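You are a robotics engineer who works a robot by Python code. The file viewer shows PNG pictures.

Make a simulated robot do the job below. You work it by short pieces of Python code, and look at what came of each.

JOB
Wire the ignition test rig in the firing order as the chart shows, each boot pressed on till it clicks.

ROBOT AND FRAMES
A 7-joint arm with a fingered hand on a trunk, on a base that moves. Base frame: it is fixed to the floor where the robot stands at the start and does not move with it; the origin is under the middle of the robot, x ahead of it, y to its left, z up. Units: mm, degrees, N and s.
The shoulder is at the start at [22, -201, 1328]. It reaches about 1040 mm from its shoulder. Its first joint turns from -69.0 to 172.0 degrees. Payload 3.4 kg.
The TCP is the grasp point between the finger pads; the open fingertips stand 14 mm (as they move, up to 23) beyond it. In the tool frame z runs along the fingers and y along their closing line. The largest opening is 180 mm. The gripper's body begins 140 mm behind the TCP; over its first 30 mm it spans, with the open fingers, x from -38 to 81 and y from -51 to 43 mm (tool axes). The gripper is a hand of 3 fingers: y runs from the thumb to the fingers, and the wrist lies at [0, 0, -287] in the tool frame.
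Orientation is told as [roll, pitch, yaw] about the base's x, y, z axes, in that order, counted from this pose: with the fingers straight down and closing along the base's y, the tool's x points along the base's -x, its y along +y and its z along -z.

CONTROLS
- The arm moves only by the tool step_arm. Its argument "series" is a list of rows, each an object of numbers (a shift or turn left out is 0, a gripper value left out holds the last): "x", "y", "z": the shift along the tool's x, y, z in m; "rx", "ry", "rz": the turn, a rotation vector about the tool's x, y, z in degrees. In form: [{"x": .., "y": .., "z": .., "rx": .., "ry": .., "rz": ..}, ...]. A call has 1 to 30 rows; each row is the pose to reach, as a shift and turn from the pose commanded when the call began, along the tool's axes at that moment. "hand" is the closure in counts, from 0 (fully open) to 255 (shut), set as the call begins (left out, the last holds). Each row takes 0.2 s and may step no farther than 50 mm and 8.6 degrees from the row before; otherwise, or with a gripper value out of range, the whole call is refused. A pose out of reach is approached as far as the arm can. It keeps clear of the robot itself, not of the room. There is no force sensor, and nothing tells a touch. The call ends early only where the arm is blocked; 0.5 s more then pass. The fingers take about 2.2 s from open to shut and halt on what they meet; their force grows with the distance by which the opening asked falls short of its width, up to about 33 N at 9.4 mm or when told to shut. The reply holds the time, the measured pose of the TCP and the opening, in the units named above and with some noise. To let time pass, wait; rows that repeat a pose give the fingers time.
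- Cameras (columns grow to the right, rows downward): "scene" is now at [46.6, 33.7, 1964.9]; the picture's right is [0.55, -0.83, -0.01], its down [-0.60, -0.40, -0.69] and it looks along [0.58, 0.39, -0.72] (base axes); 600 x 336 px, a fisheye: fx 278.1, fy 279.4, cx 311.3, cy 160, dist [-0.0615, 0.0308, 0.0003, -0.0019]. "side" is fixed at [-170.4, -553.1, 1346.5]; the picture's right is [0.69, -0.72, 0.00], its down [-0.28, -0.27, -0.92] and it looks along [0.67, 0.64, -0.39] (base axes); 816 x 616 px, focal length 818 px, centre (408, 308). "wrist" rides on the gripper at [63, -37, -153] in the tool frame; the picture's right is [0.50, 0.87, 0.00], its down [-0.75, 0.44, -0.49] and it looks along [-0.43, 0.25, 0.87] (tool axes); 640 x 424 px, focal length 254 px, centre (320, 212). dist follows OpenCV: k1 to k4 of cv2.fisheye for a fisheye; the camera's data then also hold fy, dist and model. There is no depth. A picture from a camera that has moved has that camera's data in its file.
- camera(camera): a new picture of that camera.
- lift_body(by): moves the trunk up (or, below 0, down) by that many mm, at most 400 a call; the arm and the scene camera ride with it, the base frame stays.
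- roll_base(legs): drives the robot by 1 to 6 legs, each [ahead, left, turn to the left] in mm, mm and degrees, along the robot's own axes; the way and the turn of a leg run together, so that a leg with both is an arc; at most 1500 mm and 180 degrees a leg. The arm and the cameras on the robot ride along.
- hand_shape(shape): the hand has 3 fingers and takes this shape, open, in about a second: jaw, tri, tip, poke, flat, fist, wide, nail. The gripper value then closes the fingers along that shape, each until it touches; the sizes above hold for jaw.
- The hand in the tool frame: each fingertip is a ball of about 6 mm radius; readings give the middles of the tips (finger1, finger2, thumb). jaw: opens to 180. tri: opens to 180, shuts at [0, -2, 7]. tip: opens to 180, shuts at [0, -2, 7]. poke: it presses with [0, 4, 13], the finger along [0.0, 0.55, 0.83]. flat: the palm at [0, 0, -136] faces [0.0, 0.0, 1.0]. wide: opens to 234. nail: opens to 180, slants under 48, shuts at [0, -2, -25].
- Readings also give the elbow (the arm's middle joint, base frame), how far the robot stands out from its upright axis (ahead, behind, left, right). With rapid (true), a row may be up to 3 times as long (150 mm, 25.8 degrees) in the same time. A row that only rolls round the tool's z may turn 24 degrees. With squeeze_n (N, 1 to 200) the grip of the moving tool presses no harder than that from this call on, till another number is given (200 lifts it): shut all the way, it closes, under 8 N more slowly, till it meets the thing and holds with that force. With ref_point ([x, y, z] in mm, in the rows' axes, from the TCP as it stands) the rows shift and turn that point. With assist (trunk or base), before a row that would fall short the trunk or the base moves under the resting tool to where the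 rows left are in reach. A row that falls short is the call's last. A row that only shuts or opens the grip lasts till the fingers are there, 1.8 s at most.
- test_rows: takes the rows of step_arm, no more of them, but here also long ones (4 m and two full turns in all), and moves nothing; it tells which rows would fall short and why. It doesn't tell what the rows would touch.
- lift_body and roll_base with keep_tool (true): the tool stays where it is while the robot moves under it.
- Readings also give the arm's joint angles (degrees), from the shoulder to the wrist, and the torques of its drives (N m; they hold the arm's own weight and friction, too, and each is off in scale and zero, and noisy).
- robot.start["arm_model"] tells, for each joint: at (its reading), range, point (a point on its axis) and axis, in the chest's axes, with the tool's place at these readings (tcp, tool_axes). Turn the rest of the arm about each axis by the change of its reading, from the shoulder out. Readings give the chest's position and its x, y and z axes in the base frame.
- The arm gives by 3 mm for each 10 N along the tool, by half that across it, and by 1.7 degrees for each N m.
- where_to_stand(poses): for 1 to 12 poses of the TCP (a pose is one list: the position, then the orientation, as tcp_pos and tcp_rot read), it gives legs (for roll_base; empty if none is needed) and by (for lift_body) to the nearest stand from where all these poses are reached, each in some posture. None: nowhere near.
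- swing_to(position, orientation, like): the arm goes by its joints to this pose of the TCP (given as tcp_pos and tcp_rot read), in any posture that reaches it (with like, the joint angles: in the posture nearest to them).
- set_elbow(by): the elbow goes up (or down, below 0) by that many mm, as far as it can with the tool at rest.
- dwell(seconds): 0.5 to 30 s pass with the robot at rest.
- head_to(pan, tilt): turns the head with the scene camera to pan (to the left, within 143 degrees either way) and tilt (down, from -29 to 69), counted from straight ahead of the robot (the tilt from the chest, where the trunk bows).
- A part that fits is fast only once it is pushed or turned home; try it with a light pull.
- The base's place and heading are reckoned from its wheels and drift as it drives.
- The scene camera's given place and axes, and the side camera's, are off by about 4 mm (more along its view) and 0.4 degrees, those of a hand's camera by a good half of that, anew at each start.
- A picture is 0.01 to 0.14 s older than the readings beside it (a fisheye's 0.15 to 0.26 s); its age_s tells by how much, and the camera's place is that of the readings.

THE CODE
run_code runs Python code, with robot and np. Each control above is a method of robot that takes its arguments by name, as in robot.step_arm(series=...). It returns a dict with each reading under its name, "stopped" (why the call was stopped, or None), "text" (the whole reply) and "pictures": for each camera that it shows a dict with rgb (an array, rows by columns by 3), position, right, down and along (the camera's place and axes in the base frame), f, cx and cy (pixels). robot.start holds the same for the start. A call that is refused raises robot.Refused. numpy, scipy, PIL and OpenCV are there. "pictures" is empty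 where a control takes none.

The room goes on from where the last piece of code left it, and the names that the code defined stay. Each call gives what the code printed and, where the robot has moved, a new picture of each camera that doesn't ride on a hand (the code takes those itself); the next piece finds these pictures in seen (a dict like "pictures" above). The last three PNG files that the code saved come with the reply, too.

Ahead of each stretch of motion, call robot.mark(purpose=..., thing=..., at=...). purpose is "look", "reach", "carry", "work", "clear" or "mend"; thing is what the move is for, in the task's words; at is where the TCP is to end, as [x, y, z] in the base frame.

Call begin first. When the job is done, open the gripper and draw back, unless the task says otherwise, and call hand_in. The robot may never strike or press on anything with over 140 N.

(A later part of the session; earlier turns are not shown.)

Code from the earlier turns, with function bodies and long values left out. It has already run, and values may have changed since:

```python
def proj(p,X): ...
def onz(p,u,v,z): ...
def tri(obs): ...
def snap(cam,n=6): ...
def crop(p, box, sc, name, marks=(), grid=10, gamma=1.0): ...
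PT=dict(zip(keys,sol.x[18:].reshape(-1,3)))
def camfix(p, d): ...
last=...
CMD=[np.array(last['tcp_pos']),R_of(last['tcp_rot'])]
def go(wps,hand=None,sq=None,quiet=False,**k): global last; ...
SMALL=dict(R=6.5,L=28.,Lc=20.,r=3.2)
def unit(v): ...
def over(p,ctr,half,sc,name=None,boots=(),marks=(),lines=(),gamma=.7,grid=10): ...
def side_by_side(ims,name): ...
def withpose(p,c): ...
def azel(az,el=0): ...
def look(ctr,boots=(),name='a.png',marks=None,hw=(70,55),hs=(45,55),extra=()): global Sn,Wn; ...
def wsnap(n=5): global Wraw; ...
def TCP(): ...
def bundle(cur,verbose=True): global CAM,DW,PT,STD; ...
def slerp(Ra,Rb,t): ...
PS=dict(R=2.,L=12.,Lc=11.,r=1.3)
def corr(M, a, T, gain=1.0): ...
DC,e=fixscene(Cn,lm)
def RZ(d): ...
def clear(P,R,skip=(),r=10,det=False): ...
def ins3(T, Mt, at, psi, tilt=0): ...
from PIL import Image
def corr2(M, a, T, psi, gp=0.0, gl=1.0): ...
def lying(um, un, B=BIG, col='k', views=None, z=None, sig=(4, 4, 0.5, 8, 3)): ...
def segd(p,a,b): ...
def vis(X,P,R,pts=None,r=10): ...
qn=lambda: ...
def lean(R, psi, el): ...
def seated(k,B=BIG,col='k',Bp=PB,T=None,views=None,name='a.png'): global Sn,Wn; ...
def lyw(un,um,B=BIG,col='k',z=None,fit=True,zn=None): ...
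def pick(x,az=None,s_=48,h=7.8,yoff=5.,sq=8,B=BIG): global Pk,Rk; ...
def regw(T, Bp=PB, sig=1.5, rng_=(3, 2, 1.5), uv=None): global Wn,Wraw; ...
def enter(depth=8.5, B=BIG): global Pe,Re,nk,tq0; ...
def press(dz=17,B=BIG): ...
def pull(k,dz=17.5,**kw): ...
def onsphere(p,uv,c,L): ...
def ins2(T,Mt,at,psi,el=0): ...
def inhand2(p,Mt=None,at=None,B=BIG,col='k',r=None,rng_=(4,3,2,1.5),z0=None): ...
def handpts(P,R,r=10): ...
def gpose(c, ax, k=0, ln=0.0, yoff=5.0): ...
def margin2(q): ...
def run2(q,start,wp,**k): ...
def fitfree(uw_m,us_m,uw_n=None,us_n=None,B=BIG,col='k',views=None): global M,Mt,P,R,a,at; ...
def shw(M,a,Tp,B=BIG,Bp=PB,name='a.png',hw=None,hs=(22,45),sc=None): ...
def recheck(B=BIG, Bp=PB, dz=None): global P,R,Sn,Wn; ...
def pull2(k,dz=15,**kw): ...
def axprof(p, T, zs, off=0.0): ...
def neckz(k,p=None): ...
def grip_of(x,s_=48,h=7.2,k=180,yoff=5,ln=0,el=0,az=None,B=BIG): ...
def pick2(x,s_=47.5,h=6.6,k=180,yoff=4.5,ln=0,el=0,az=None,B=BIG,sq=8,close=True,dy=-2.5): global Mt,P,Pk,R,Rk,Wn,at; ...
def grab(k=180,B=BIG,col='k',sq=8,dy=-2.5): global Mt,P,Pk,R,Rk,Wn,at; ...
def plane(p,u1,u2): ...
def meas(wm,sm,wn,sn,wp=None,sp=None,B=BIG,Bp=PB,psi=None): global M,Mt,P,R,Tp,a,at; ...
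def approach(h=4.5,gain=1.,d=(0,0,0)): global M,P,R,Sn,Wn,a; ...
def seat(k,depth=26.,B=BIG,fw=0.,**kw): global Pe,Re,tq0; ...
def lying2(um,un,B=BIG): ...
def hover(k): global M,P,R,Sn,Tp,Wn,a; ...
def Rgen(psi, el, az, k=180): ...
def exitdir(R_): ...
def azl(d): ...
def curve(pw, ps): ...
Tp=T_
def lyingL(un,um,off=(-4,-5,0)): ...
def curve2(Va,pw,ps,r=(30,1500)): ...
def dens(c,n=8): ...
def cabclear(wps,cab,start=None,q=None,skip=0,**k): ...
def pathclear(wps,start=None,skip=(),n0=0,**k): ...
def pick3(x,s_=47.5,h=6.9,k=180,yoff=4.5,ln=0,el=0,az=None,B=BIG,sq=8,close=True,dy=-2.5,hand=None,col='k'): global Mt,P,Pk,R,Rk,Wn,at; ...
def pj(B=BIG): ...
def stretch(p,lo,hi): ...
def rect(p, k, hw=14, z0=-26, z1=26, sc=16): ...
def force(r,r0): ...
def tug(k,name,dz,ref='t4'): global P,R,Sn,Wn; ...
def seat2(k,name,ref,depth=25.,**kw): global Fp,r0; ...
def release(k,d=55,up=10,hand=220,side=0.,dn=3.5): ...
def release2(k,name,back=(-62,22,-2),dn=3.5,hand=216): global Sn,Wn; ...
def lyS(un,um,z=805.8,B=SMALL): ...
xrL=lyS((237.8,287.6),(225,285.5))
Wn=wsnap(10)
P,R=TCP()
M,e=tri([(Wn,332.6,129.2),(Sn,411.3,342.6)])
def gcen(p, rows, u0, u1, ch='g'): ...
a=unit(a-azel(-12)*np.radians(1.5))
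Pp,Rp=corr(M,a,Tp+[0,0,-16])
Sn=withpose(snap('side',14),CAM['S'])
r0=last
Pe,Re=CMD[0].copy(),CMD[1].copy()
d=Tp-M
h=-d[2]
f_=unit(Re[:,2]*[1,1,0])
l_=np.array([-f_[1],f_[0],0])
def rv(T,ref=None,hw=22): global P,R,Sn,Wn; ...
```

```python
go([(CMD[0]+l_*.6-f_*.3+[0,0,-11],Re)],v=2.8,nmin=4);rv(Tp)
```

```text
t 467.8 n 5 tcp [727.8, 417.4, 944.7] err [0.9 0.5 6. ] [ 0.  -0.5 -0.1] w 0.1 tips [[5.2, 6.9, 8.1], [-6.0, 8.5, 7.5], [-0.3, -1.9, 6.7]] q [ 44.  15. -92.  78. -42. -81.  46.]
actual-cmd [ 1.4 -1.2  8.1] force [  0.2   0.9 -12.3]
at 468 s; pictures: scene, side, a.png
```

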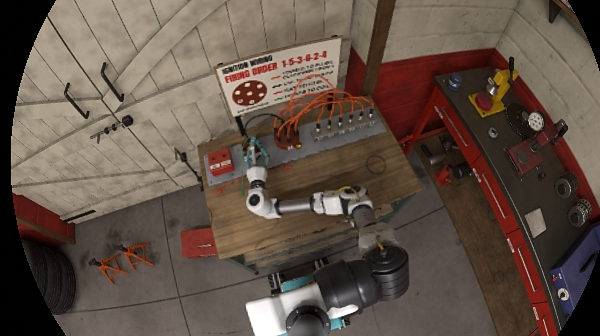

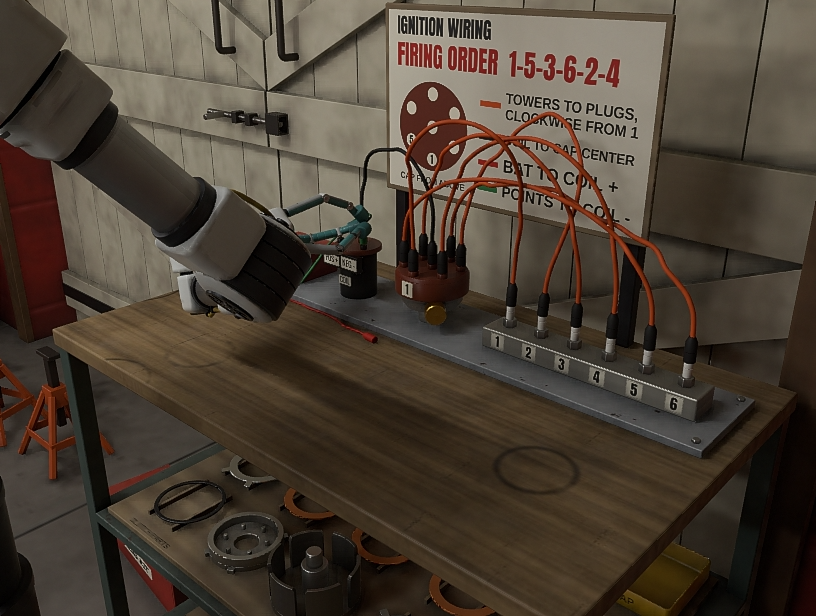

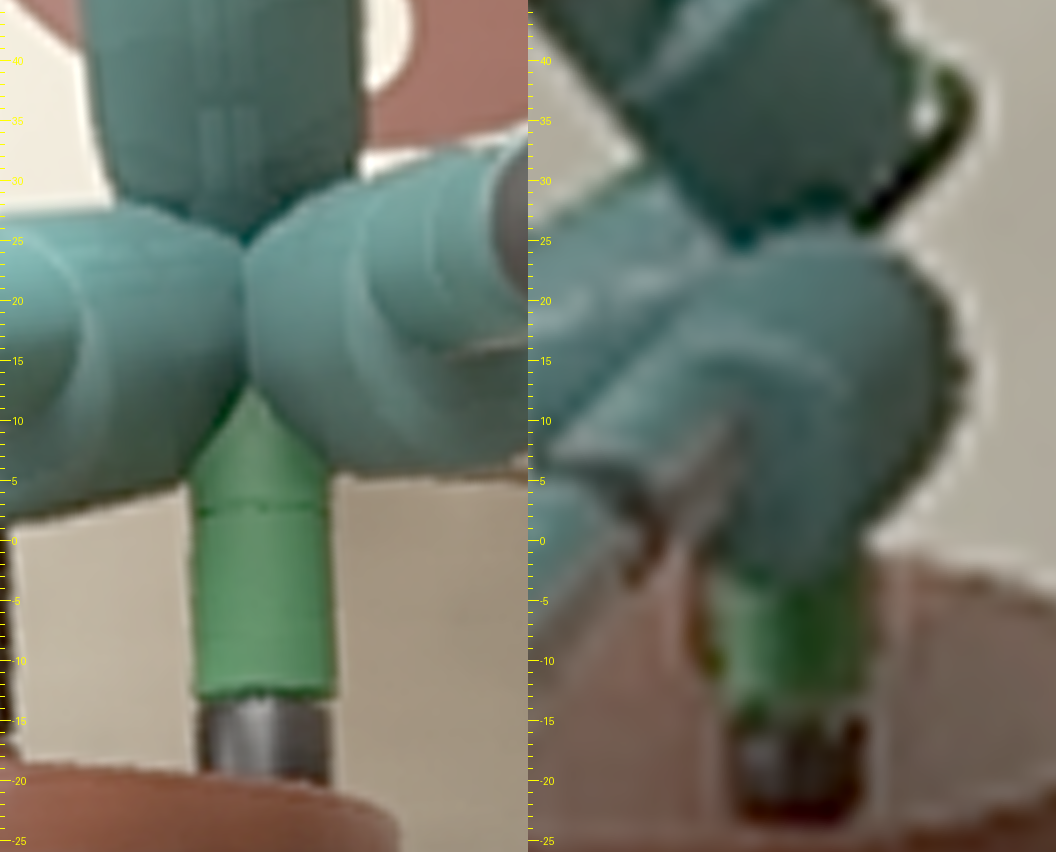

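```python
def tugS(name,dz):
    robot.mark(purpose='work',thing='light pull on the boot at '+name,at=(CMD[0]+[0,0,dz]).round().tolist())
    go([(CMD[0]+[0,0,dz],CMD[1])],v=6,nmin=3 if dz>5 else 2);rv(Tp)
tugS('coil NEG',15.5)
```

```text
t 469.0 n 4 tcp [726.7, 416.7, 950.3] err [-0.2 -0.2 -3.9] [-0.1  0.3  0.1] w 0.1 tips [[4.7, 5.9, 7.6], [-6.6, 6.7, 8.2], [0.2, -3.6, 6.8]] q [ 44.  16. -91.  80. -41. -81.  44.]
actual-cmd [-0.5 -0.3 -1.6] force [-0.3 -2.   2.8]
at 469 s; pictures: scene, side, a.png
```

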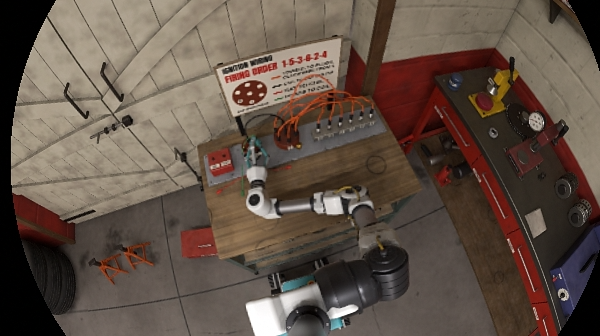

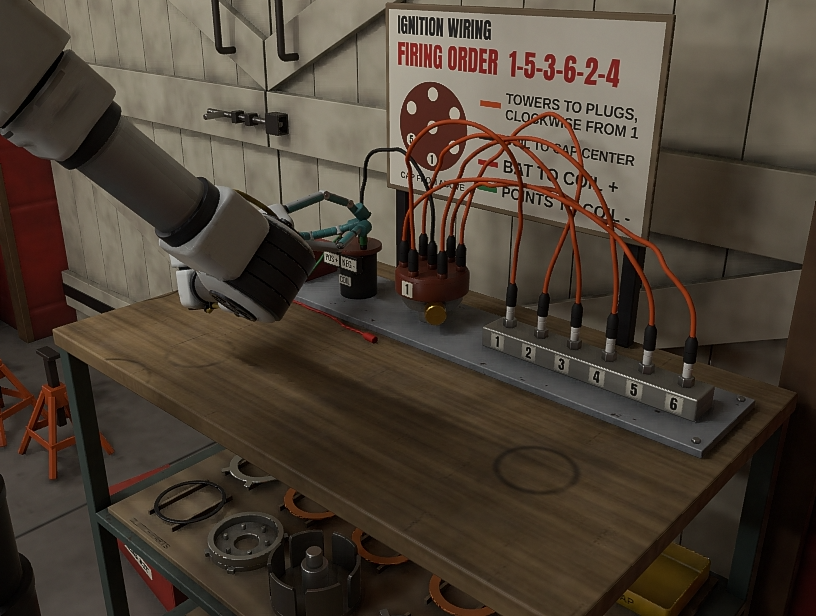

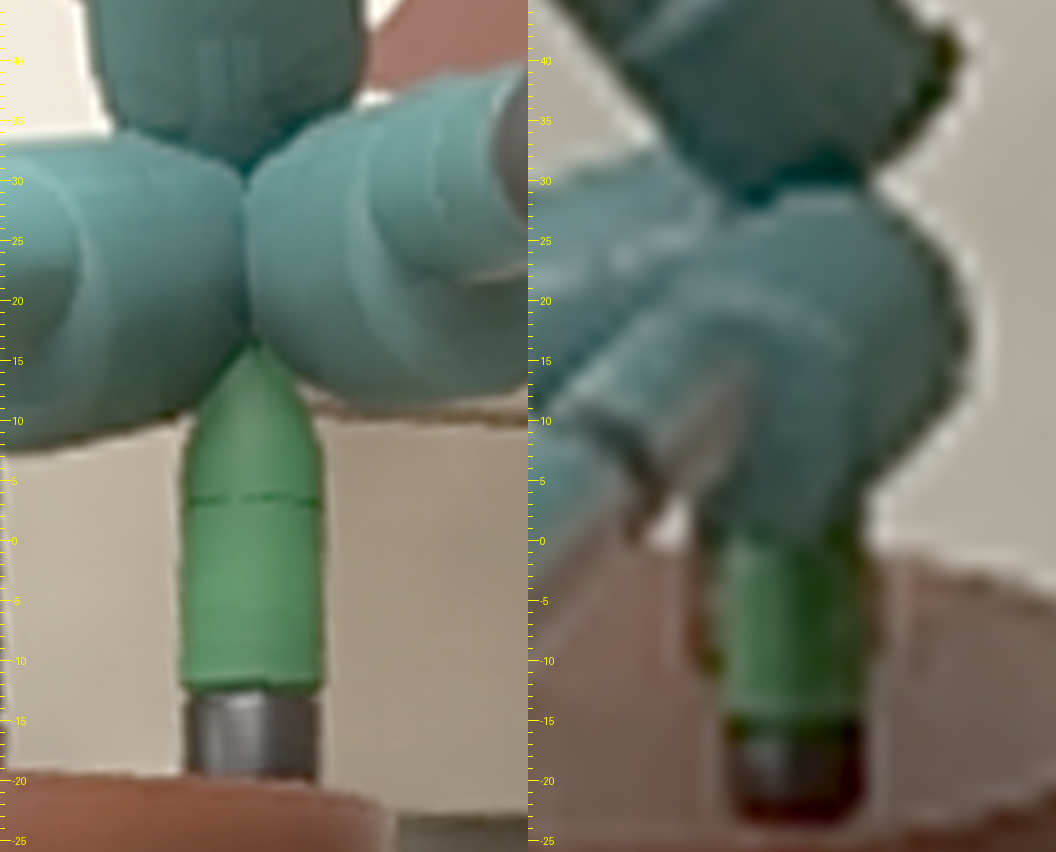

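```python
tugS('coil NEG',2.)
```

```text
t 469.5 n 2 tcp [727.4, 416.5, 952.2] err [ 0.5 -0.4 -4. ] [-0.1  0.3  0.2] w 0.1 tips [[5.0, 5.2, 8.3], [-5.0, 8.2, 7.4], [-0.1, -2.8, 7.8]] q [ 44.  16. -92.  81. -40. -82.  45.]
actual-cmd [ 0.3 -1.2 -3.5] force [-0.1 -2.9  7.2]
at 470 s; pictures: scene, side, a.png
```

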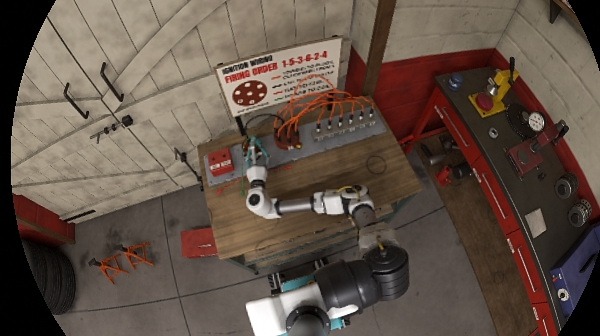

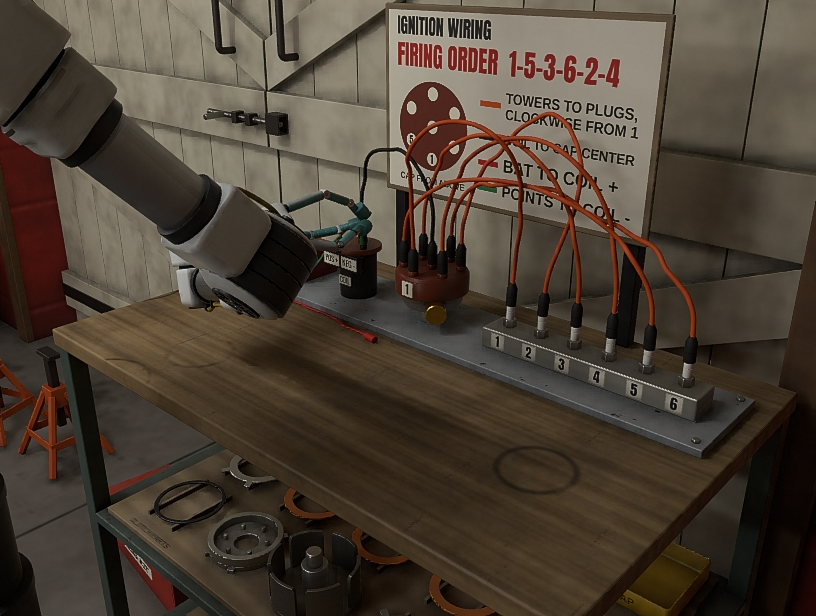

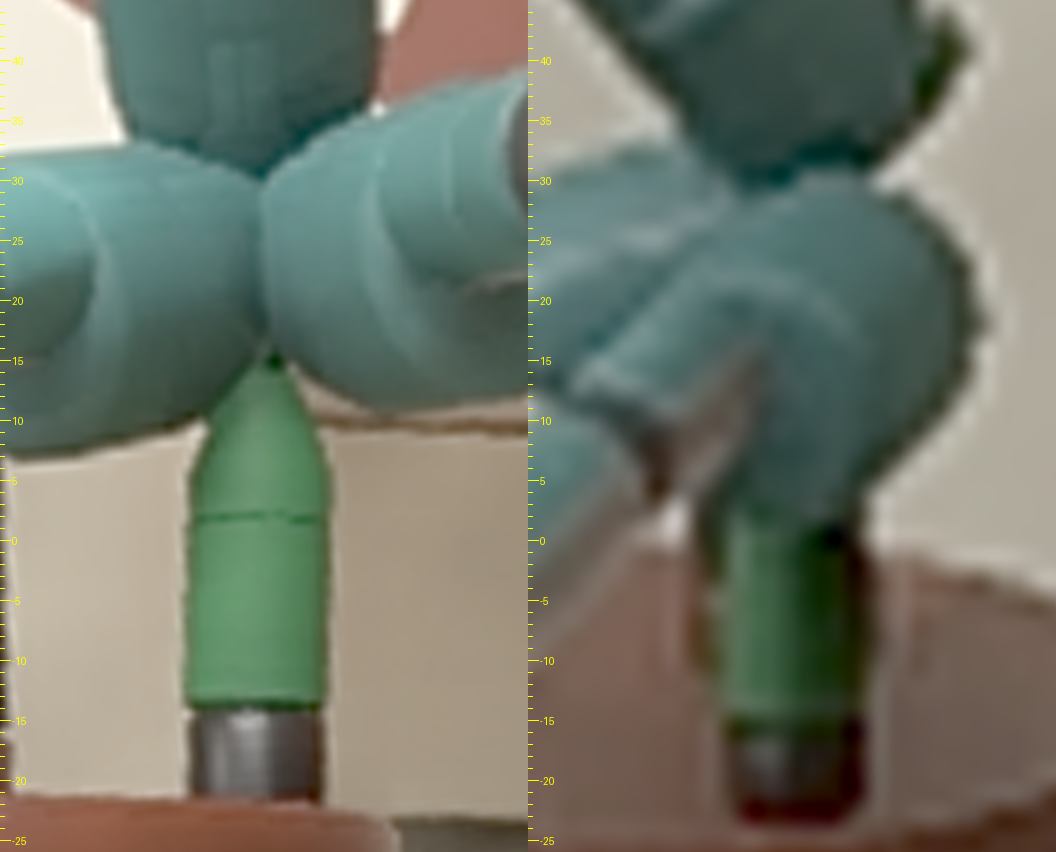

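```python
release2('neg','coil NEG',back=(-62,-14,10),hand=222)
side_by_side([rect(Wn,PT['neg'],18,-26,45,10),crop(Sn,(200,190,400,340),5,None,gamma=.7)],'a.png')
Image.fromarray(Wn['rgb']).resize((1280,848)).save('b.png')
```

```text
t 471.3 n 4 tcp [727.1, 416.5, 951.9] err [ 0.2 -0.4 -0.8] [0.  0.2 0.1] w 23.8 tips [[16.5, 8.8, 6.1], [-16.4, 8.6, 7.2], [-0.1, -17.9, 6.8]] q [ 44.  16. -92.  80. -40. -82.  45.]
t 472.7 n 5 tcp [664.8, 402.2, 963.0] err [-0.1 -0.7  0.3] [-0.1  0.2  0.1] w 23.8 tips [[16.5, 8.8, 6.1], [-16.4, 8.6, 7.2], [-0.1, -17.9, 6.8]] q [ 41.  20. -93.  92. -43. -88.  42.]
at 473 s; pictures: scene, side, a.png, b.png
```

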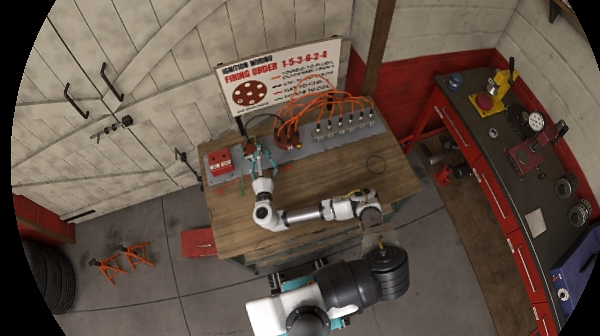

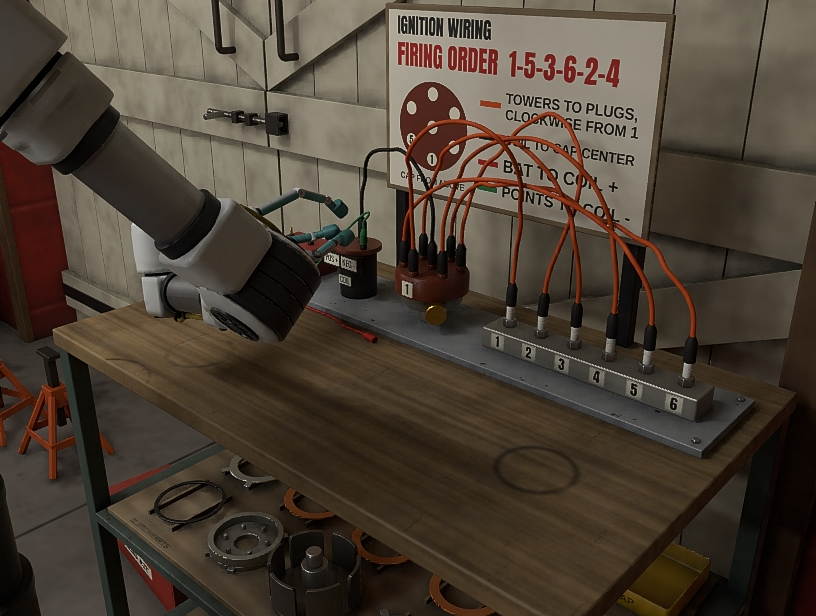

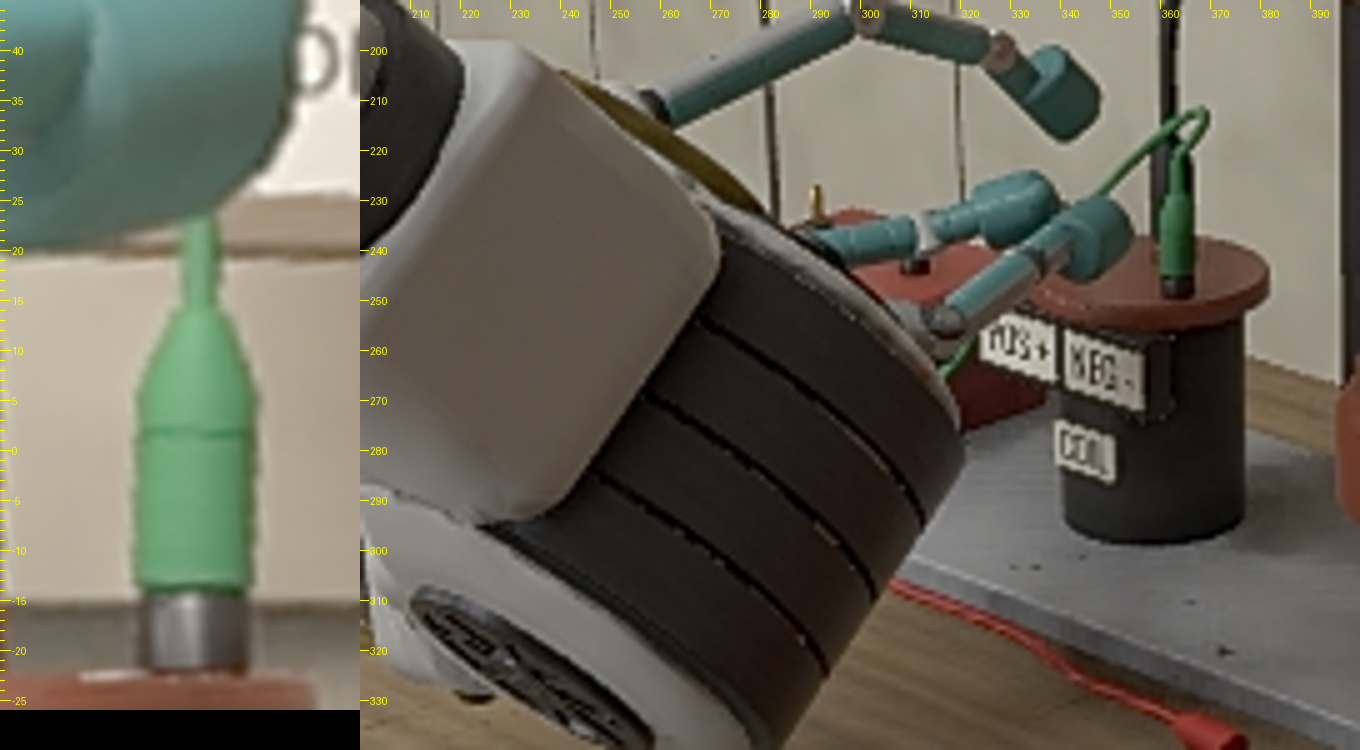

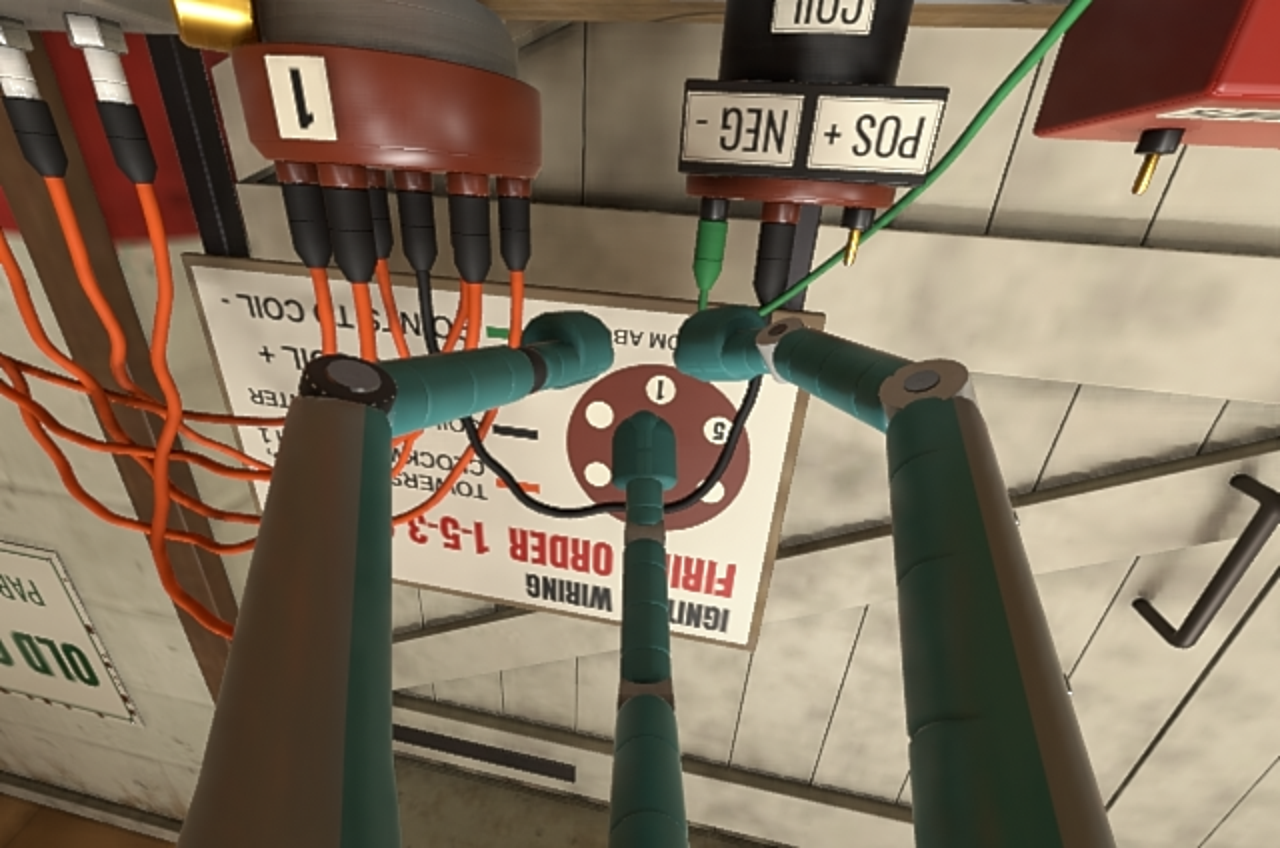

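```python
C=snap('scene',12);Cf=camfix(C,DC);crop(C,(205,130,295,215),12,'a.png',gamma=.8,marks=[proj(Cf,PT[k]) for k in ('neg','pos','pts','bat','plateFL')]+[proj(Cf,xrL[:3])])
```

```text
at 473 s; pictures: a.png
```

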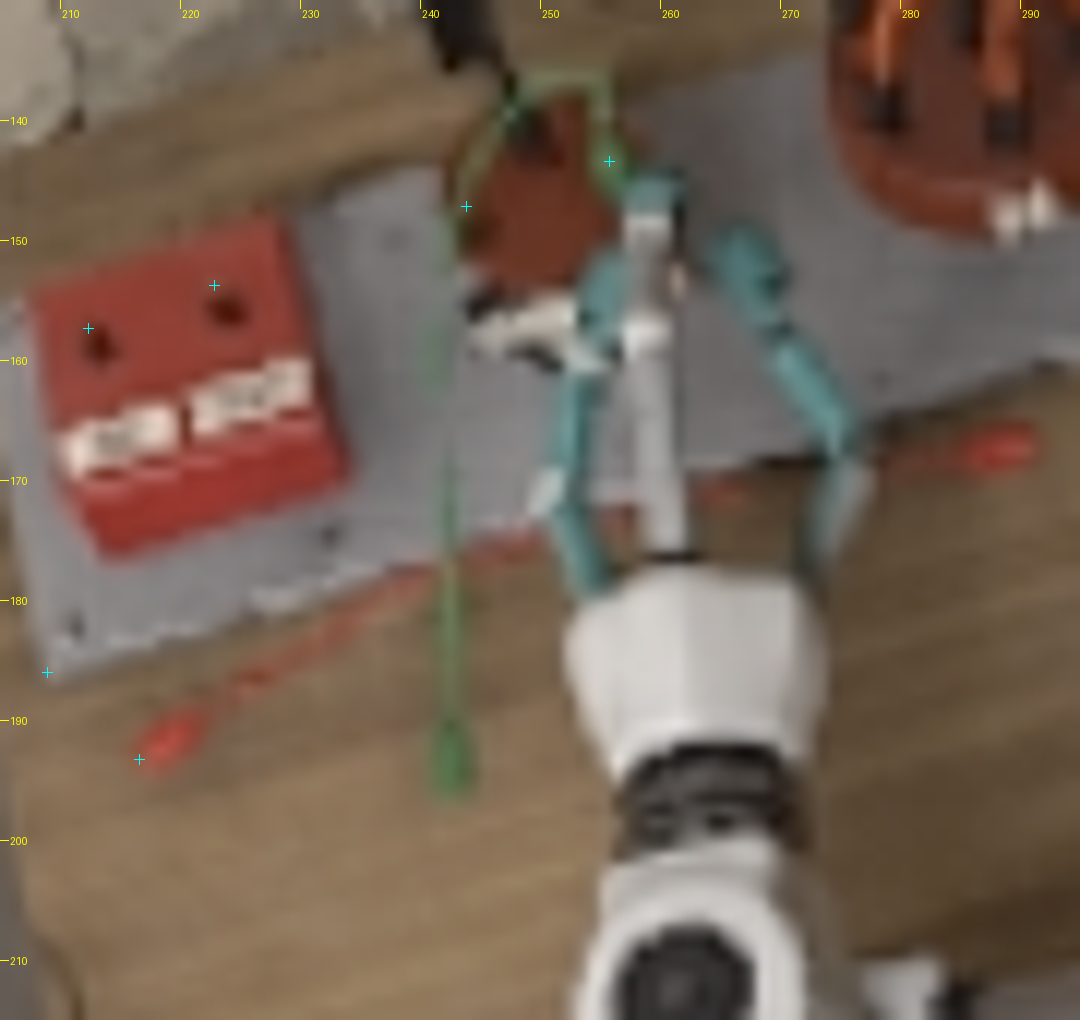

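```python
n=onz(Cf,242.4,190,808);m=onz(Cf,242.7,196.6,805.6);print(n,m,np.linalg.norm(m-n))
az=np.degrees(np.arctan2(*(m-n)[1::-1]));x=np.r_[(m+n)/2+azel(az)*14,az,0];x[2]=805.6;print(x)
G1=np.array([PT['neg']+[0,0,15],[742,420,965],[752,450,972],[725,485,940],[680,497,895],[630,512,845],x[:3]-azel(az)*28+[0,0,2]])
Pk_,Rk_=grip_of(x,s_=39.5,k=180,h=8,el=0,B=SMALL)
for pm in ((585,440,925),(575,455,910)):
    Pm=np.array(pm,float);Rm=lean(slerp(CMD[1],Rk_,.6),-5,58)
    wps=[(Pm,Rm),(Pk_+[-8,-10,55],slerp(Rm,Rk_,.85)),(Pk_+[0,0,26],Rk_)]
    q,info,pts=run2(qn(),CMD,wps);print(q.round(),info,[c[0] for c in cabclear(wps,G1)],min(c[1] for c in pathclear(wps)),vis(x[:3],*wps[-1],pts))
Mt_=np.array([37.5,-12,14.]);at_=unit(Mt_-[11.5,-3.5,9.5])
for psi in (-8,0,8):
    Pi,Ri=ins3(PT['pts']+[0,0,14],Mt_,at_,psi,0)
    w2=[(Pk_+[8,0,45],Rk_),(np.array([650,560,915.]),lean(slerp(Rk_,Ri,.5),0,50)),(Pi+[-40,0,10],slerp(Rk_,Ri,.9)),(Pi,Ri)]
    q2,info,pts=run2(q,wps[-1],w2);print('  ',psi,q2.round(),info,'vis',vis(PT['pts']+[0,0,14],Pi,Ri,pts,r=7),clear(Pi-[0,0,31],Ri,skip=('pts',),r=7),min(c[1] for c in pathclear(w2,wps[-1])))
```

```text
[595.  535.5 808. ] [564.5 541.5 805.6] 31.22593518508502
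[566.  541.2 805.6 168.9   0. ]
[ 54.  -2. -68.  72.  48. -96. -15.] {'mg': 12, 'mx': 12, 'err': 0.0, 'q6': 89, 'ez': 1047, 'tot': 308} [71, 88, 101, 107, 108, 107, 104, 98, 88, 71, 51, 35, 19, 5] 27.8 (np.float64(36.4), 87)
[ 54.  -2. -68.  71.  47. -97. -15.] {'mg': 13, 'mx': 12, 'err': 0.0, 'q6': 89, 'ez': 1045, 'tot': 305} [72, 92, 102, 104, 104, 101, 97, 89, 79, 64, 48, 34, 19, 5] 27.8 (np.float64(36.4), 86)
   -8 [ 51.  -6. -98.  59. -28. -78.  39.] {'mg': 17, 'mx': 10, 'err': 0.0, 'q6': 78, 'ez': 1076, 'tot': 266} vis (np.float64(14.8), 73) [('box', 13.0), ('bat', 28.9), ('table', 49.3)] 39.9
   0 [ 50.   1. -97.  66. -33. -71.  37.] {'mg': 17, 'mx': 9, 'err': 0.0, 'q6': 71, 'ez': 1076, 'tot': 263} vis (np.float64(11.2), 41) [('box', 13.6), ('bat', 33.5), ('table', 49.3)] 39.9
   8 [ 50.   6. -95.  71. -37. -62.  36.] {'mg': 17, 'mx': 9, 'err': 0.0, 'q6': 62, 'ez': 1073, 'tot': 273} vis (np.float64(4.9), 17) [('box', 14.4), ('bat', 37.4), ('coil', 40.6)] 39.9
at 473 s; pictures: none, as the robot has not moved
```

```python
Sn=withpose(snap('side',5),CAM['S']);Cn=snap('scene',5)
Image.fromarray(Sn['rgb']).save('a.png')
Image.fromarray(Cn['rgb']).resize((1800,1008),Image.BICUBIC).save('b.png')
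print(G1)
```

```text
[[738.4 417.1 939.8]
 [742.  420.  965. ]
 [752.  450.  972. ]
 [725.  485.  940. ]
 [680.  497.  895. ]
 [630.  512.  845. ]
 [593.5 535.8 807.6]]
at 473 s; pictures: a.png, b.png
```

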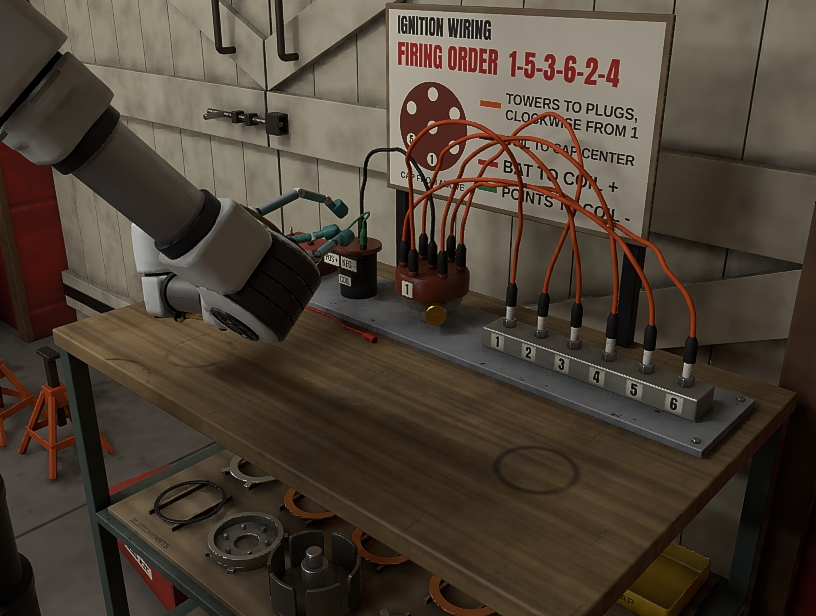

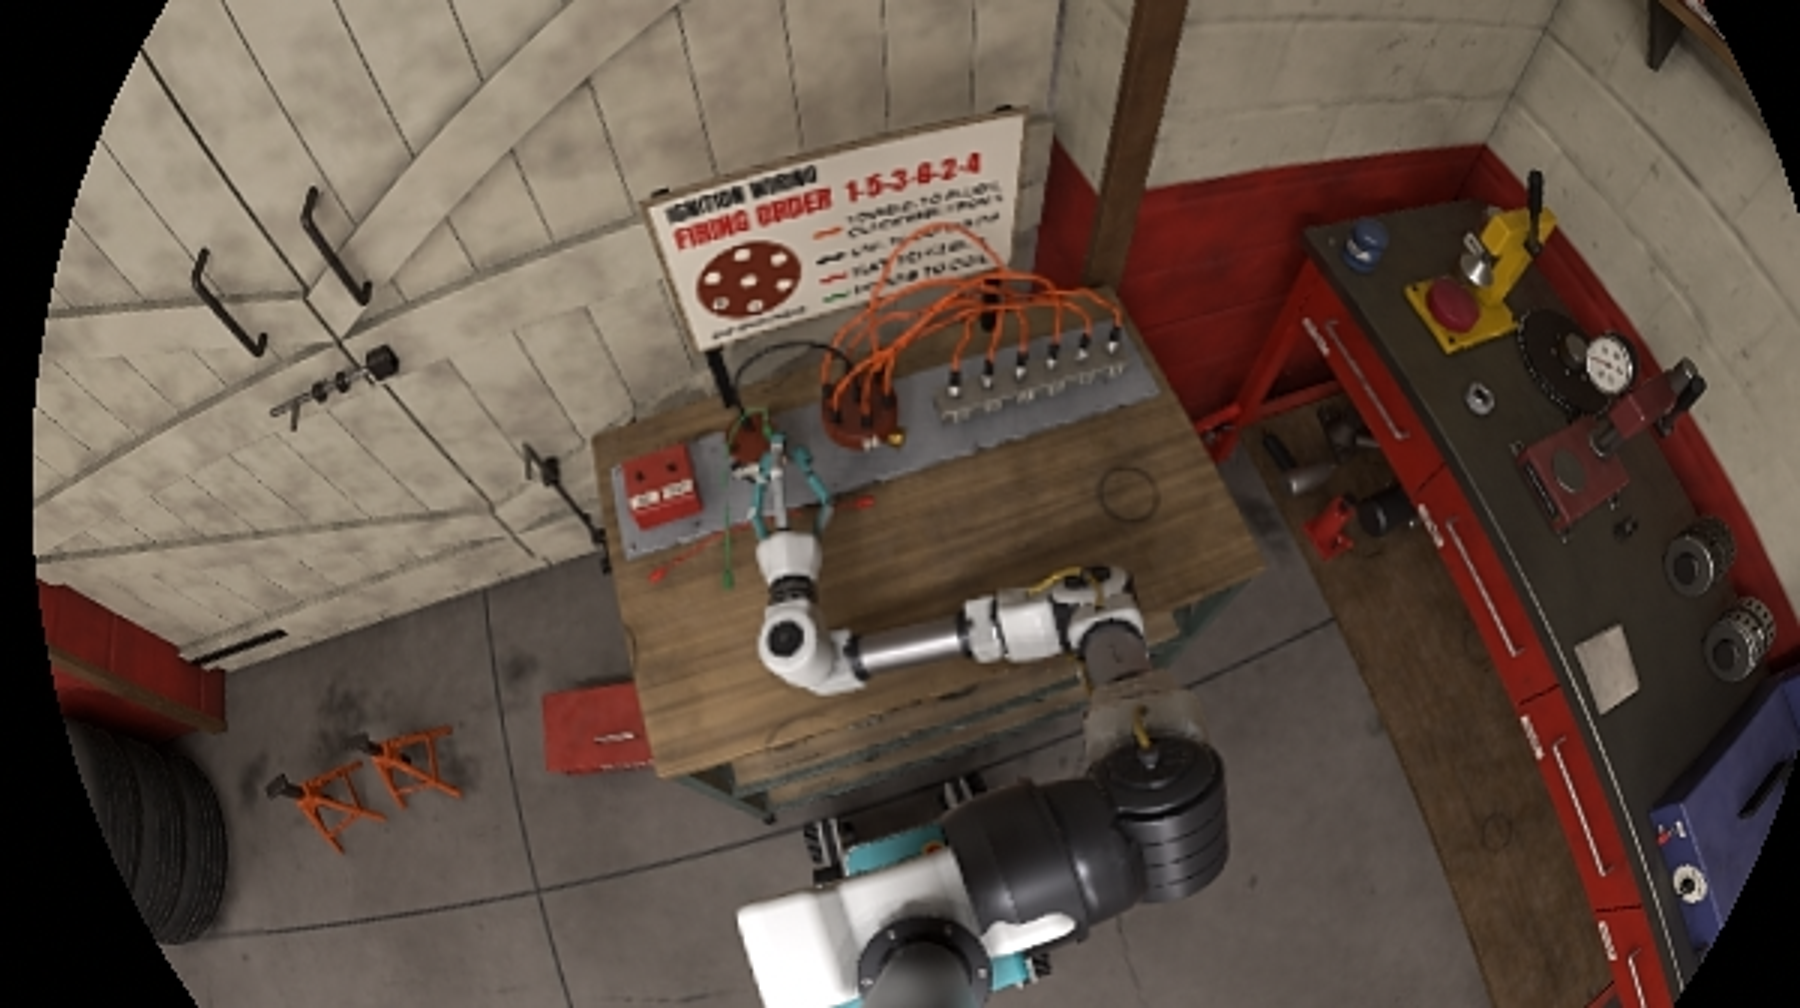

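```python
Wn=wsnap(6);Cn=camfix(snap('scene',10),DC)
Image.fromarray((255*(Wn['rgb']/255.)**.7).astype(np.uint8)).resize((1280,848),Image.BICUBIC).save('a.png')
over(Cn,[640,540,830],(40,40),14,'b.png',boots=[(x[:3],azel(x[3]),SMALL)],lines=[G1])
Pm=np.array([585,440,925.]);Rm=lean(slerp(CMD[1],Rk_,.6),-5,58)
wps=[(Pm,Rm),(Pk_+[-12,-10,62],slerp(Rm,Rk_,.85)),(Pk_+[-6,0,34],Rk_)]
print(run2(qn(),None,wps,v=30,w=6)[:2]);print(pathclear(wps,v=30,w=6));print(cabclear(wps,G1,v=30,w=6))
```

```text
(array([ 53.7,  -1.5, -67.7,  73.9,  48. , -97.9, -13.6]), {'mg': 12, 'mx': 10, 'err': 0.0, 'q6': 89, 'ez': 1047, 'tot': 302})
[('coil', 62.1), ('coil', 71.1), ('coil', 80.1), ('coil', 88.5), ('coil', 96.1), ('coil', 99.8), ('coil', 102.1), ('coil', 103.4), ('coil', 103.6), ('coil', 102.6), ('coil', 100.0), ('table', 94.1), ('table', 84.3), ('table', 71.1), ('table', 49.5), ('table', 35.8)]
[(69, 154), (84, 172), (96, 187), (105, 199), (107, 206), (108, 211), (106, 212), (104, 210), (99, 204), (92, 196), (80, 183), (64, 168), (50, 151), (39, 132), (25, 106), (15, 91)]
at 473 s; pictures: a.png, b.png
```

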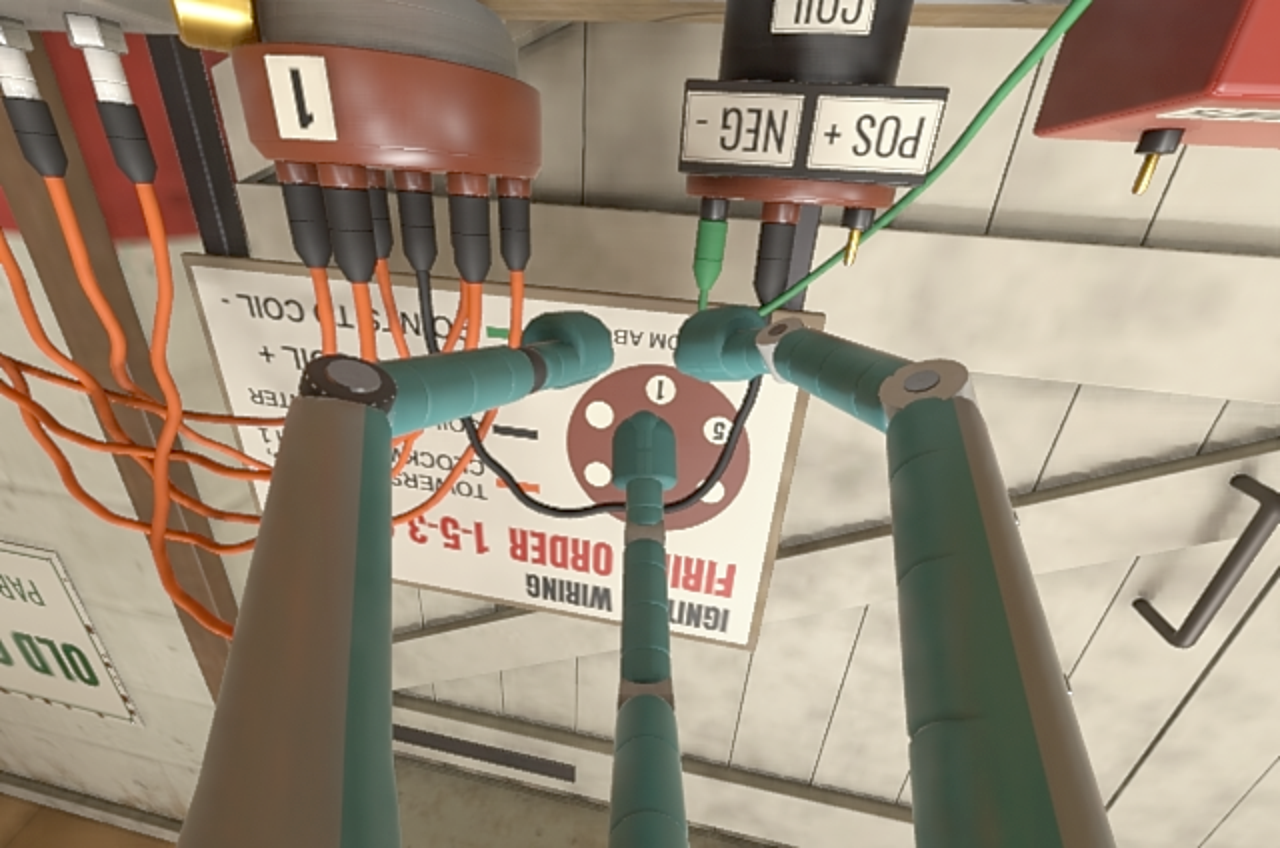

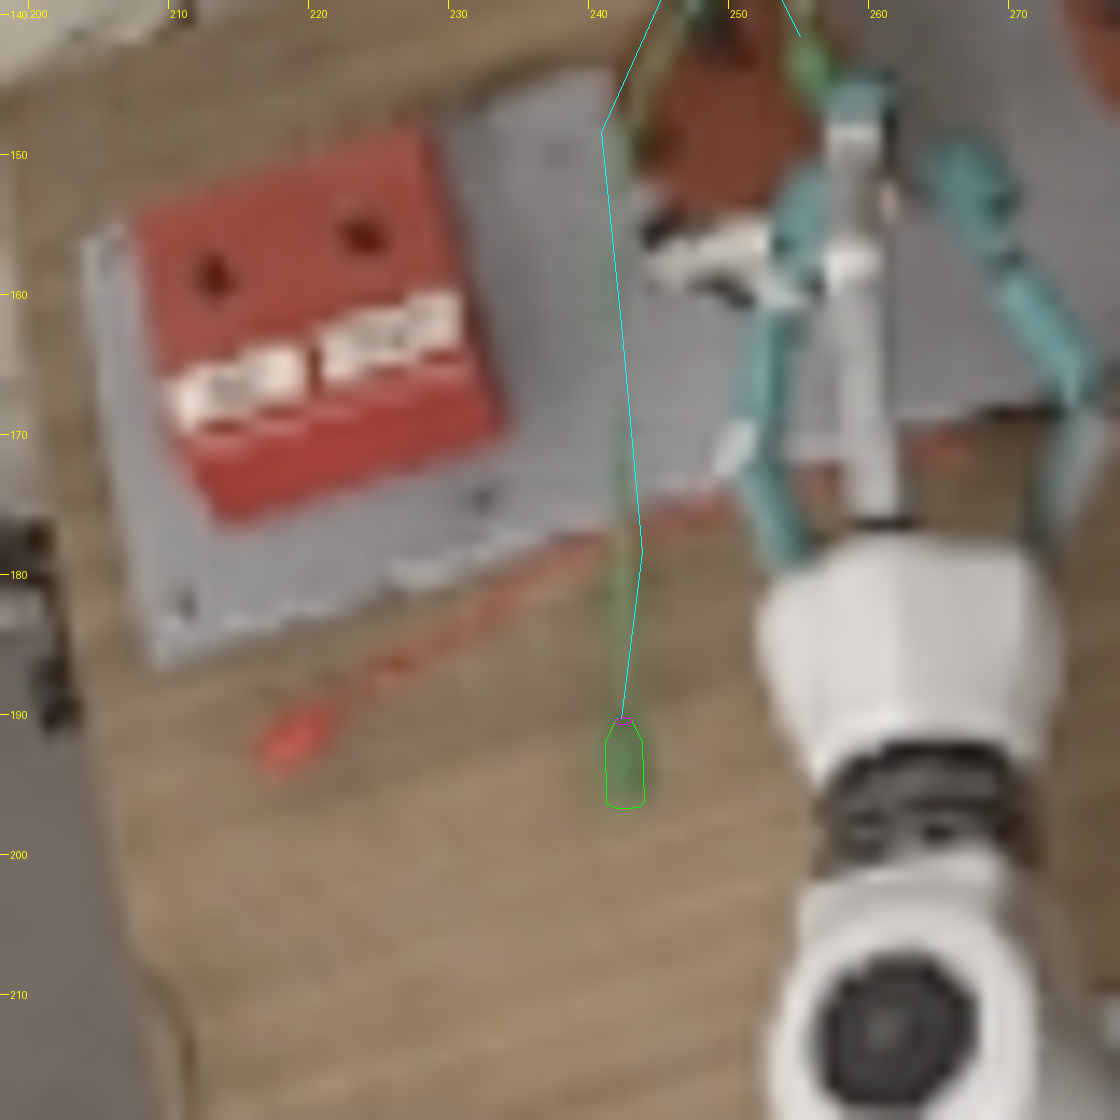

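```python
robot.mark(purpose='reach',thing='free boot of the green wire',at=Pk_.round().tolist())
go(wps,hand=226,v=30,w=6)
look(x[:3]-azel(x[3])*25,boots=[(x[:3],azel(x[3]),SMALL)])
```

```text
t 476.5 n 16 tcp [599.4, 538.4, 848.0] err [-0.3 -0.1 -0.4] [-0.  -0.  -0.2] w 20.6 tips [[14.2, 7.6, 6.4], [-14.3, 8.3, 7.1], [0.0, -17.4, 6.7]] q [ 53.  -2. -67.  74.  47. -98. -14.]
at 477 s; pictures: scene, side, a.png
```

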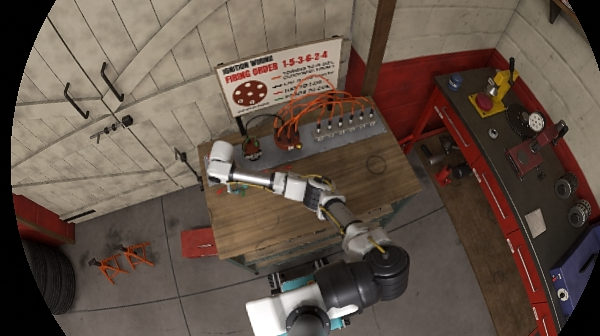

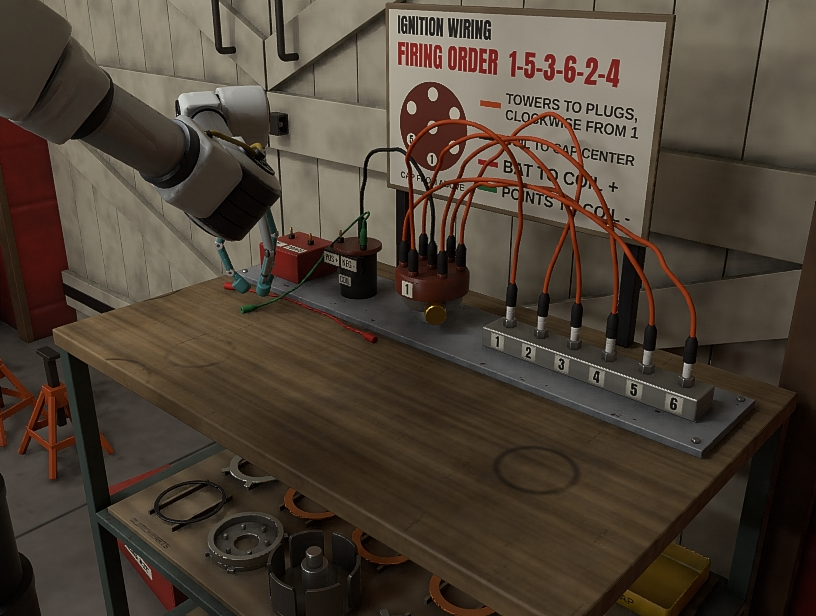

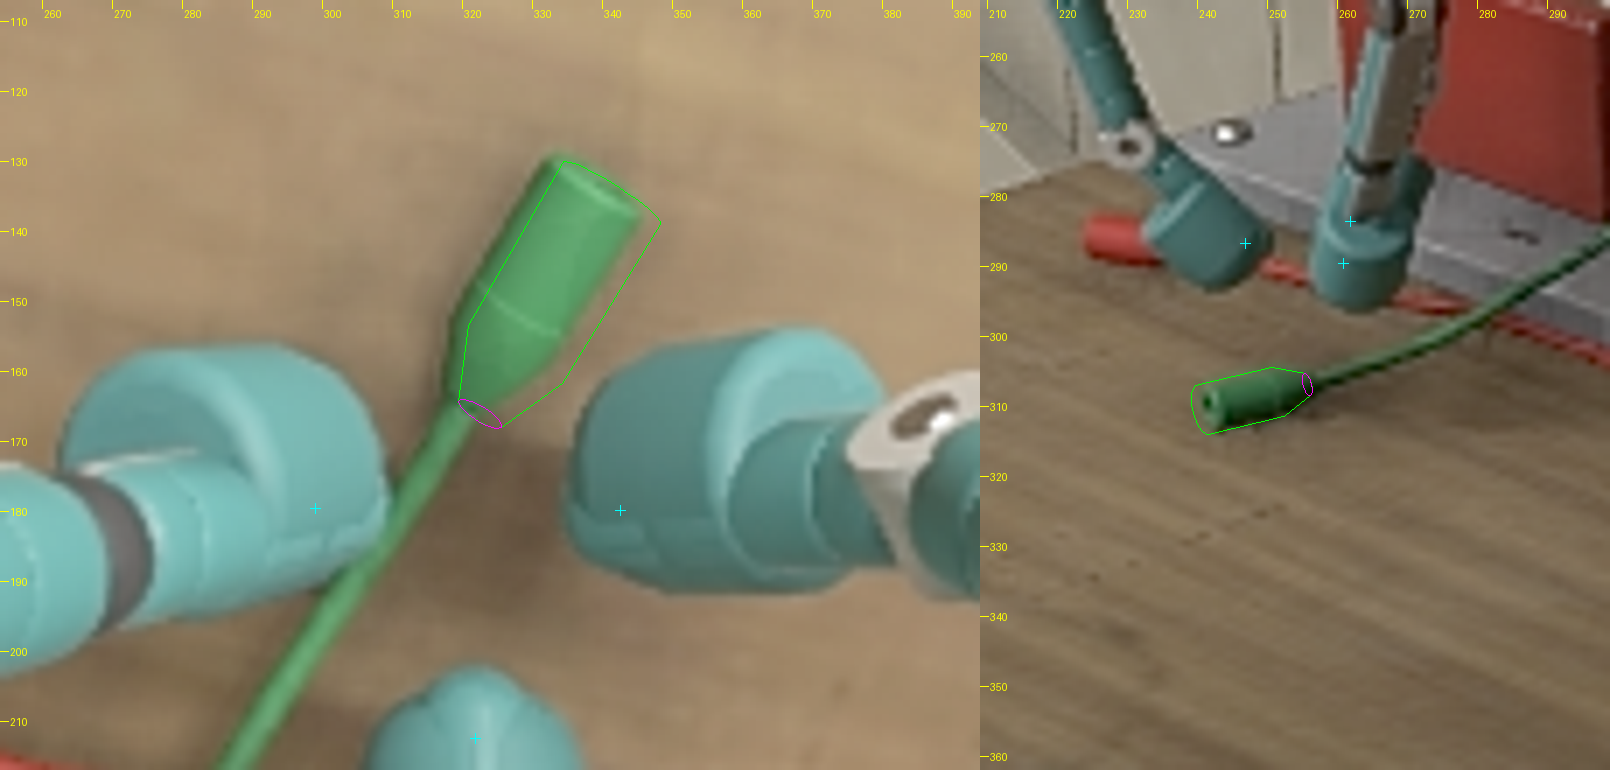

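```python
print(tri([(Wn,339.3,133.2),(Sn,241.5,310)]),tri([(Wn,320.3,164.7),(Sn,255.5,307.2)]))
x=lyw((320.3,164.7),(339.3,133.2),B=SMALL,col='g',z=805.6)
Image.fromarray((255*(Wn['rgb']/255.)**.7).astype(np.uint8)).resize((1280,848),Image.BICUBIC).save('b.png')
over(Sn,[670,490,880],(80,65),8,'c.png',lines=[G1],gamma=.55)
look(x[:3]-azel(x[3])*25,boots=[(x[:3],azel(x[3]),SMALL)],extra=[x[:3]-azel(x[3])*s for s in (39.5,50,60)])
```

```text
(array([565.6, 538.9, 807.4]), [array([-0.5,  0.4]), array([-0.3,  0. ])]) (array([592.3, 533.9, 806.3]), [array([ 0.5, -0.5]), array([ 0.3, -0.1])])
neck [593.  533.7 805.6] mouth [565.6 539.3 805.6] len 28.0 az 168.4
edges [99] res 0.25 [565.5 539.2 805.5 168.7   0.6]
at 477 s; pictures: b.png, c.png, a.png
```

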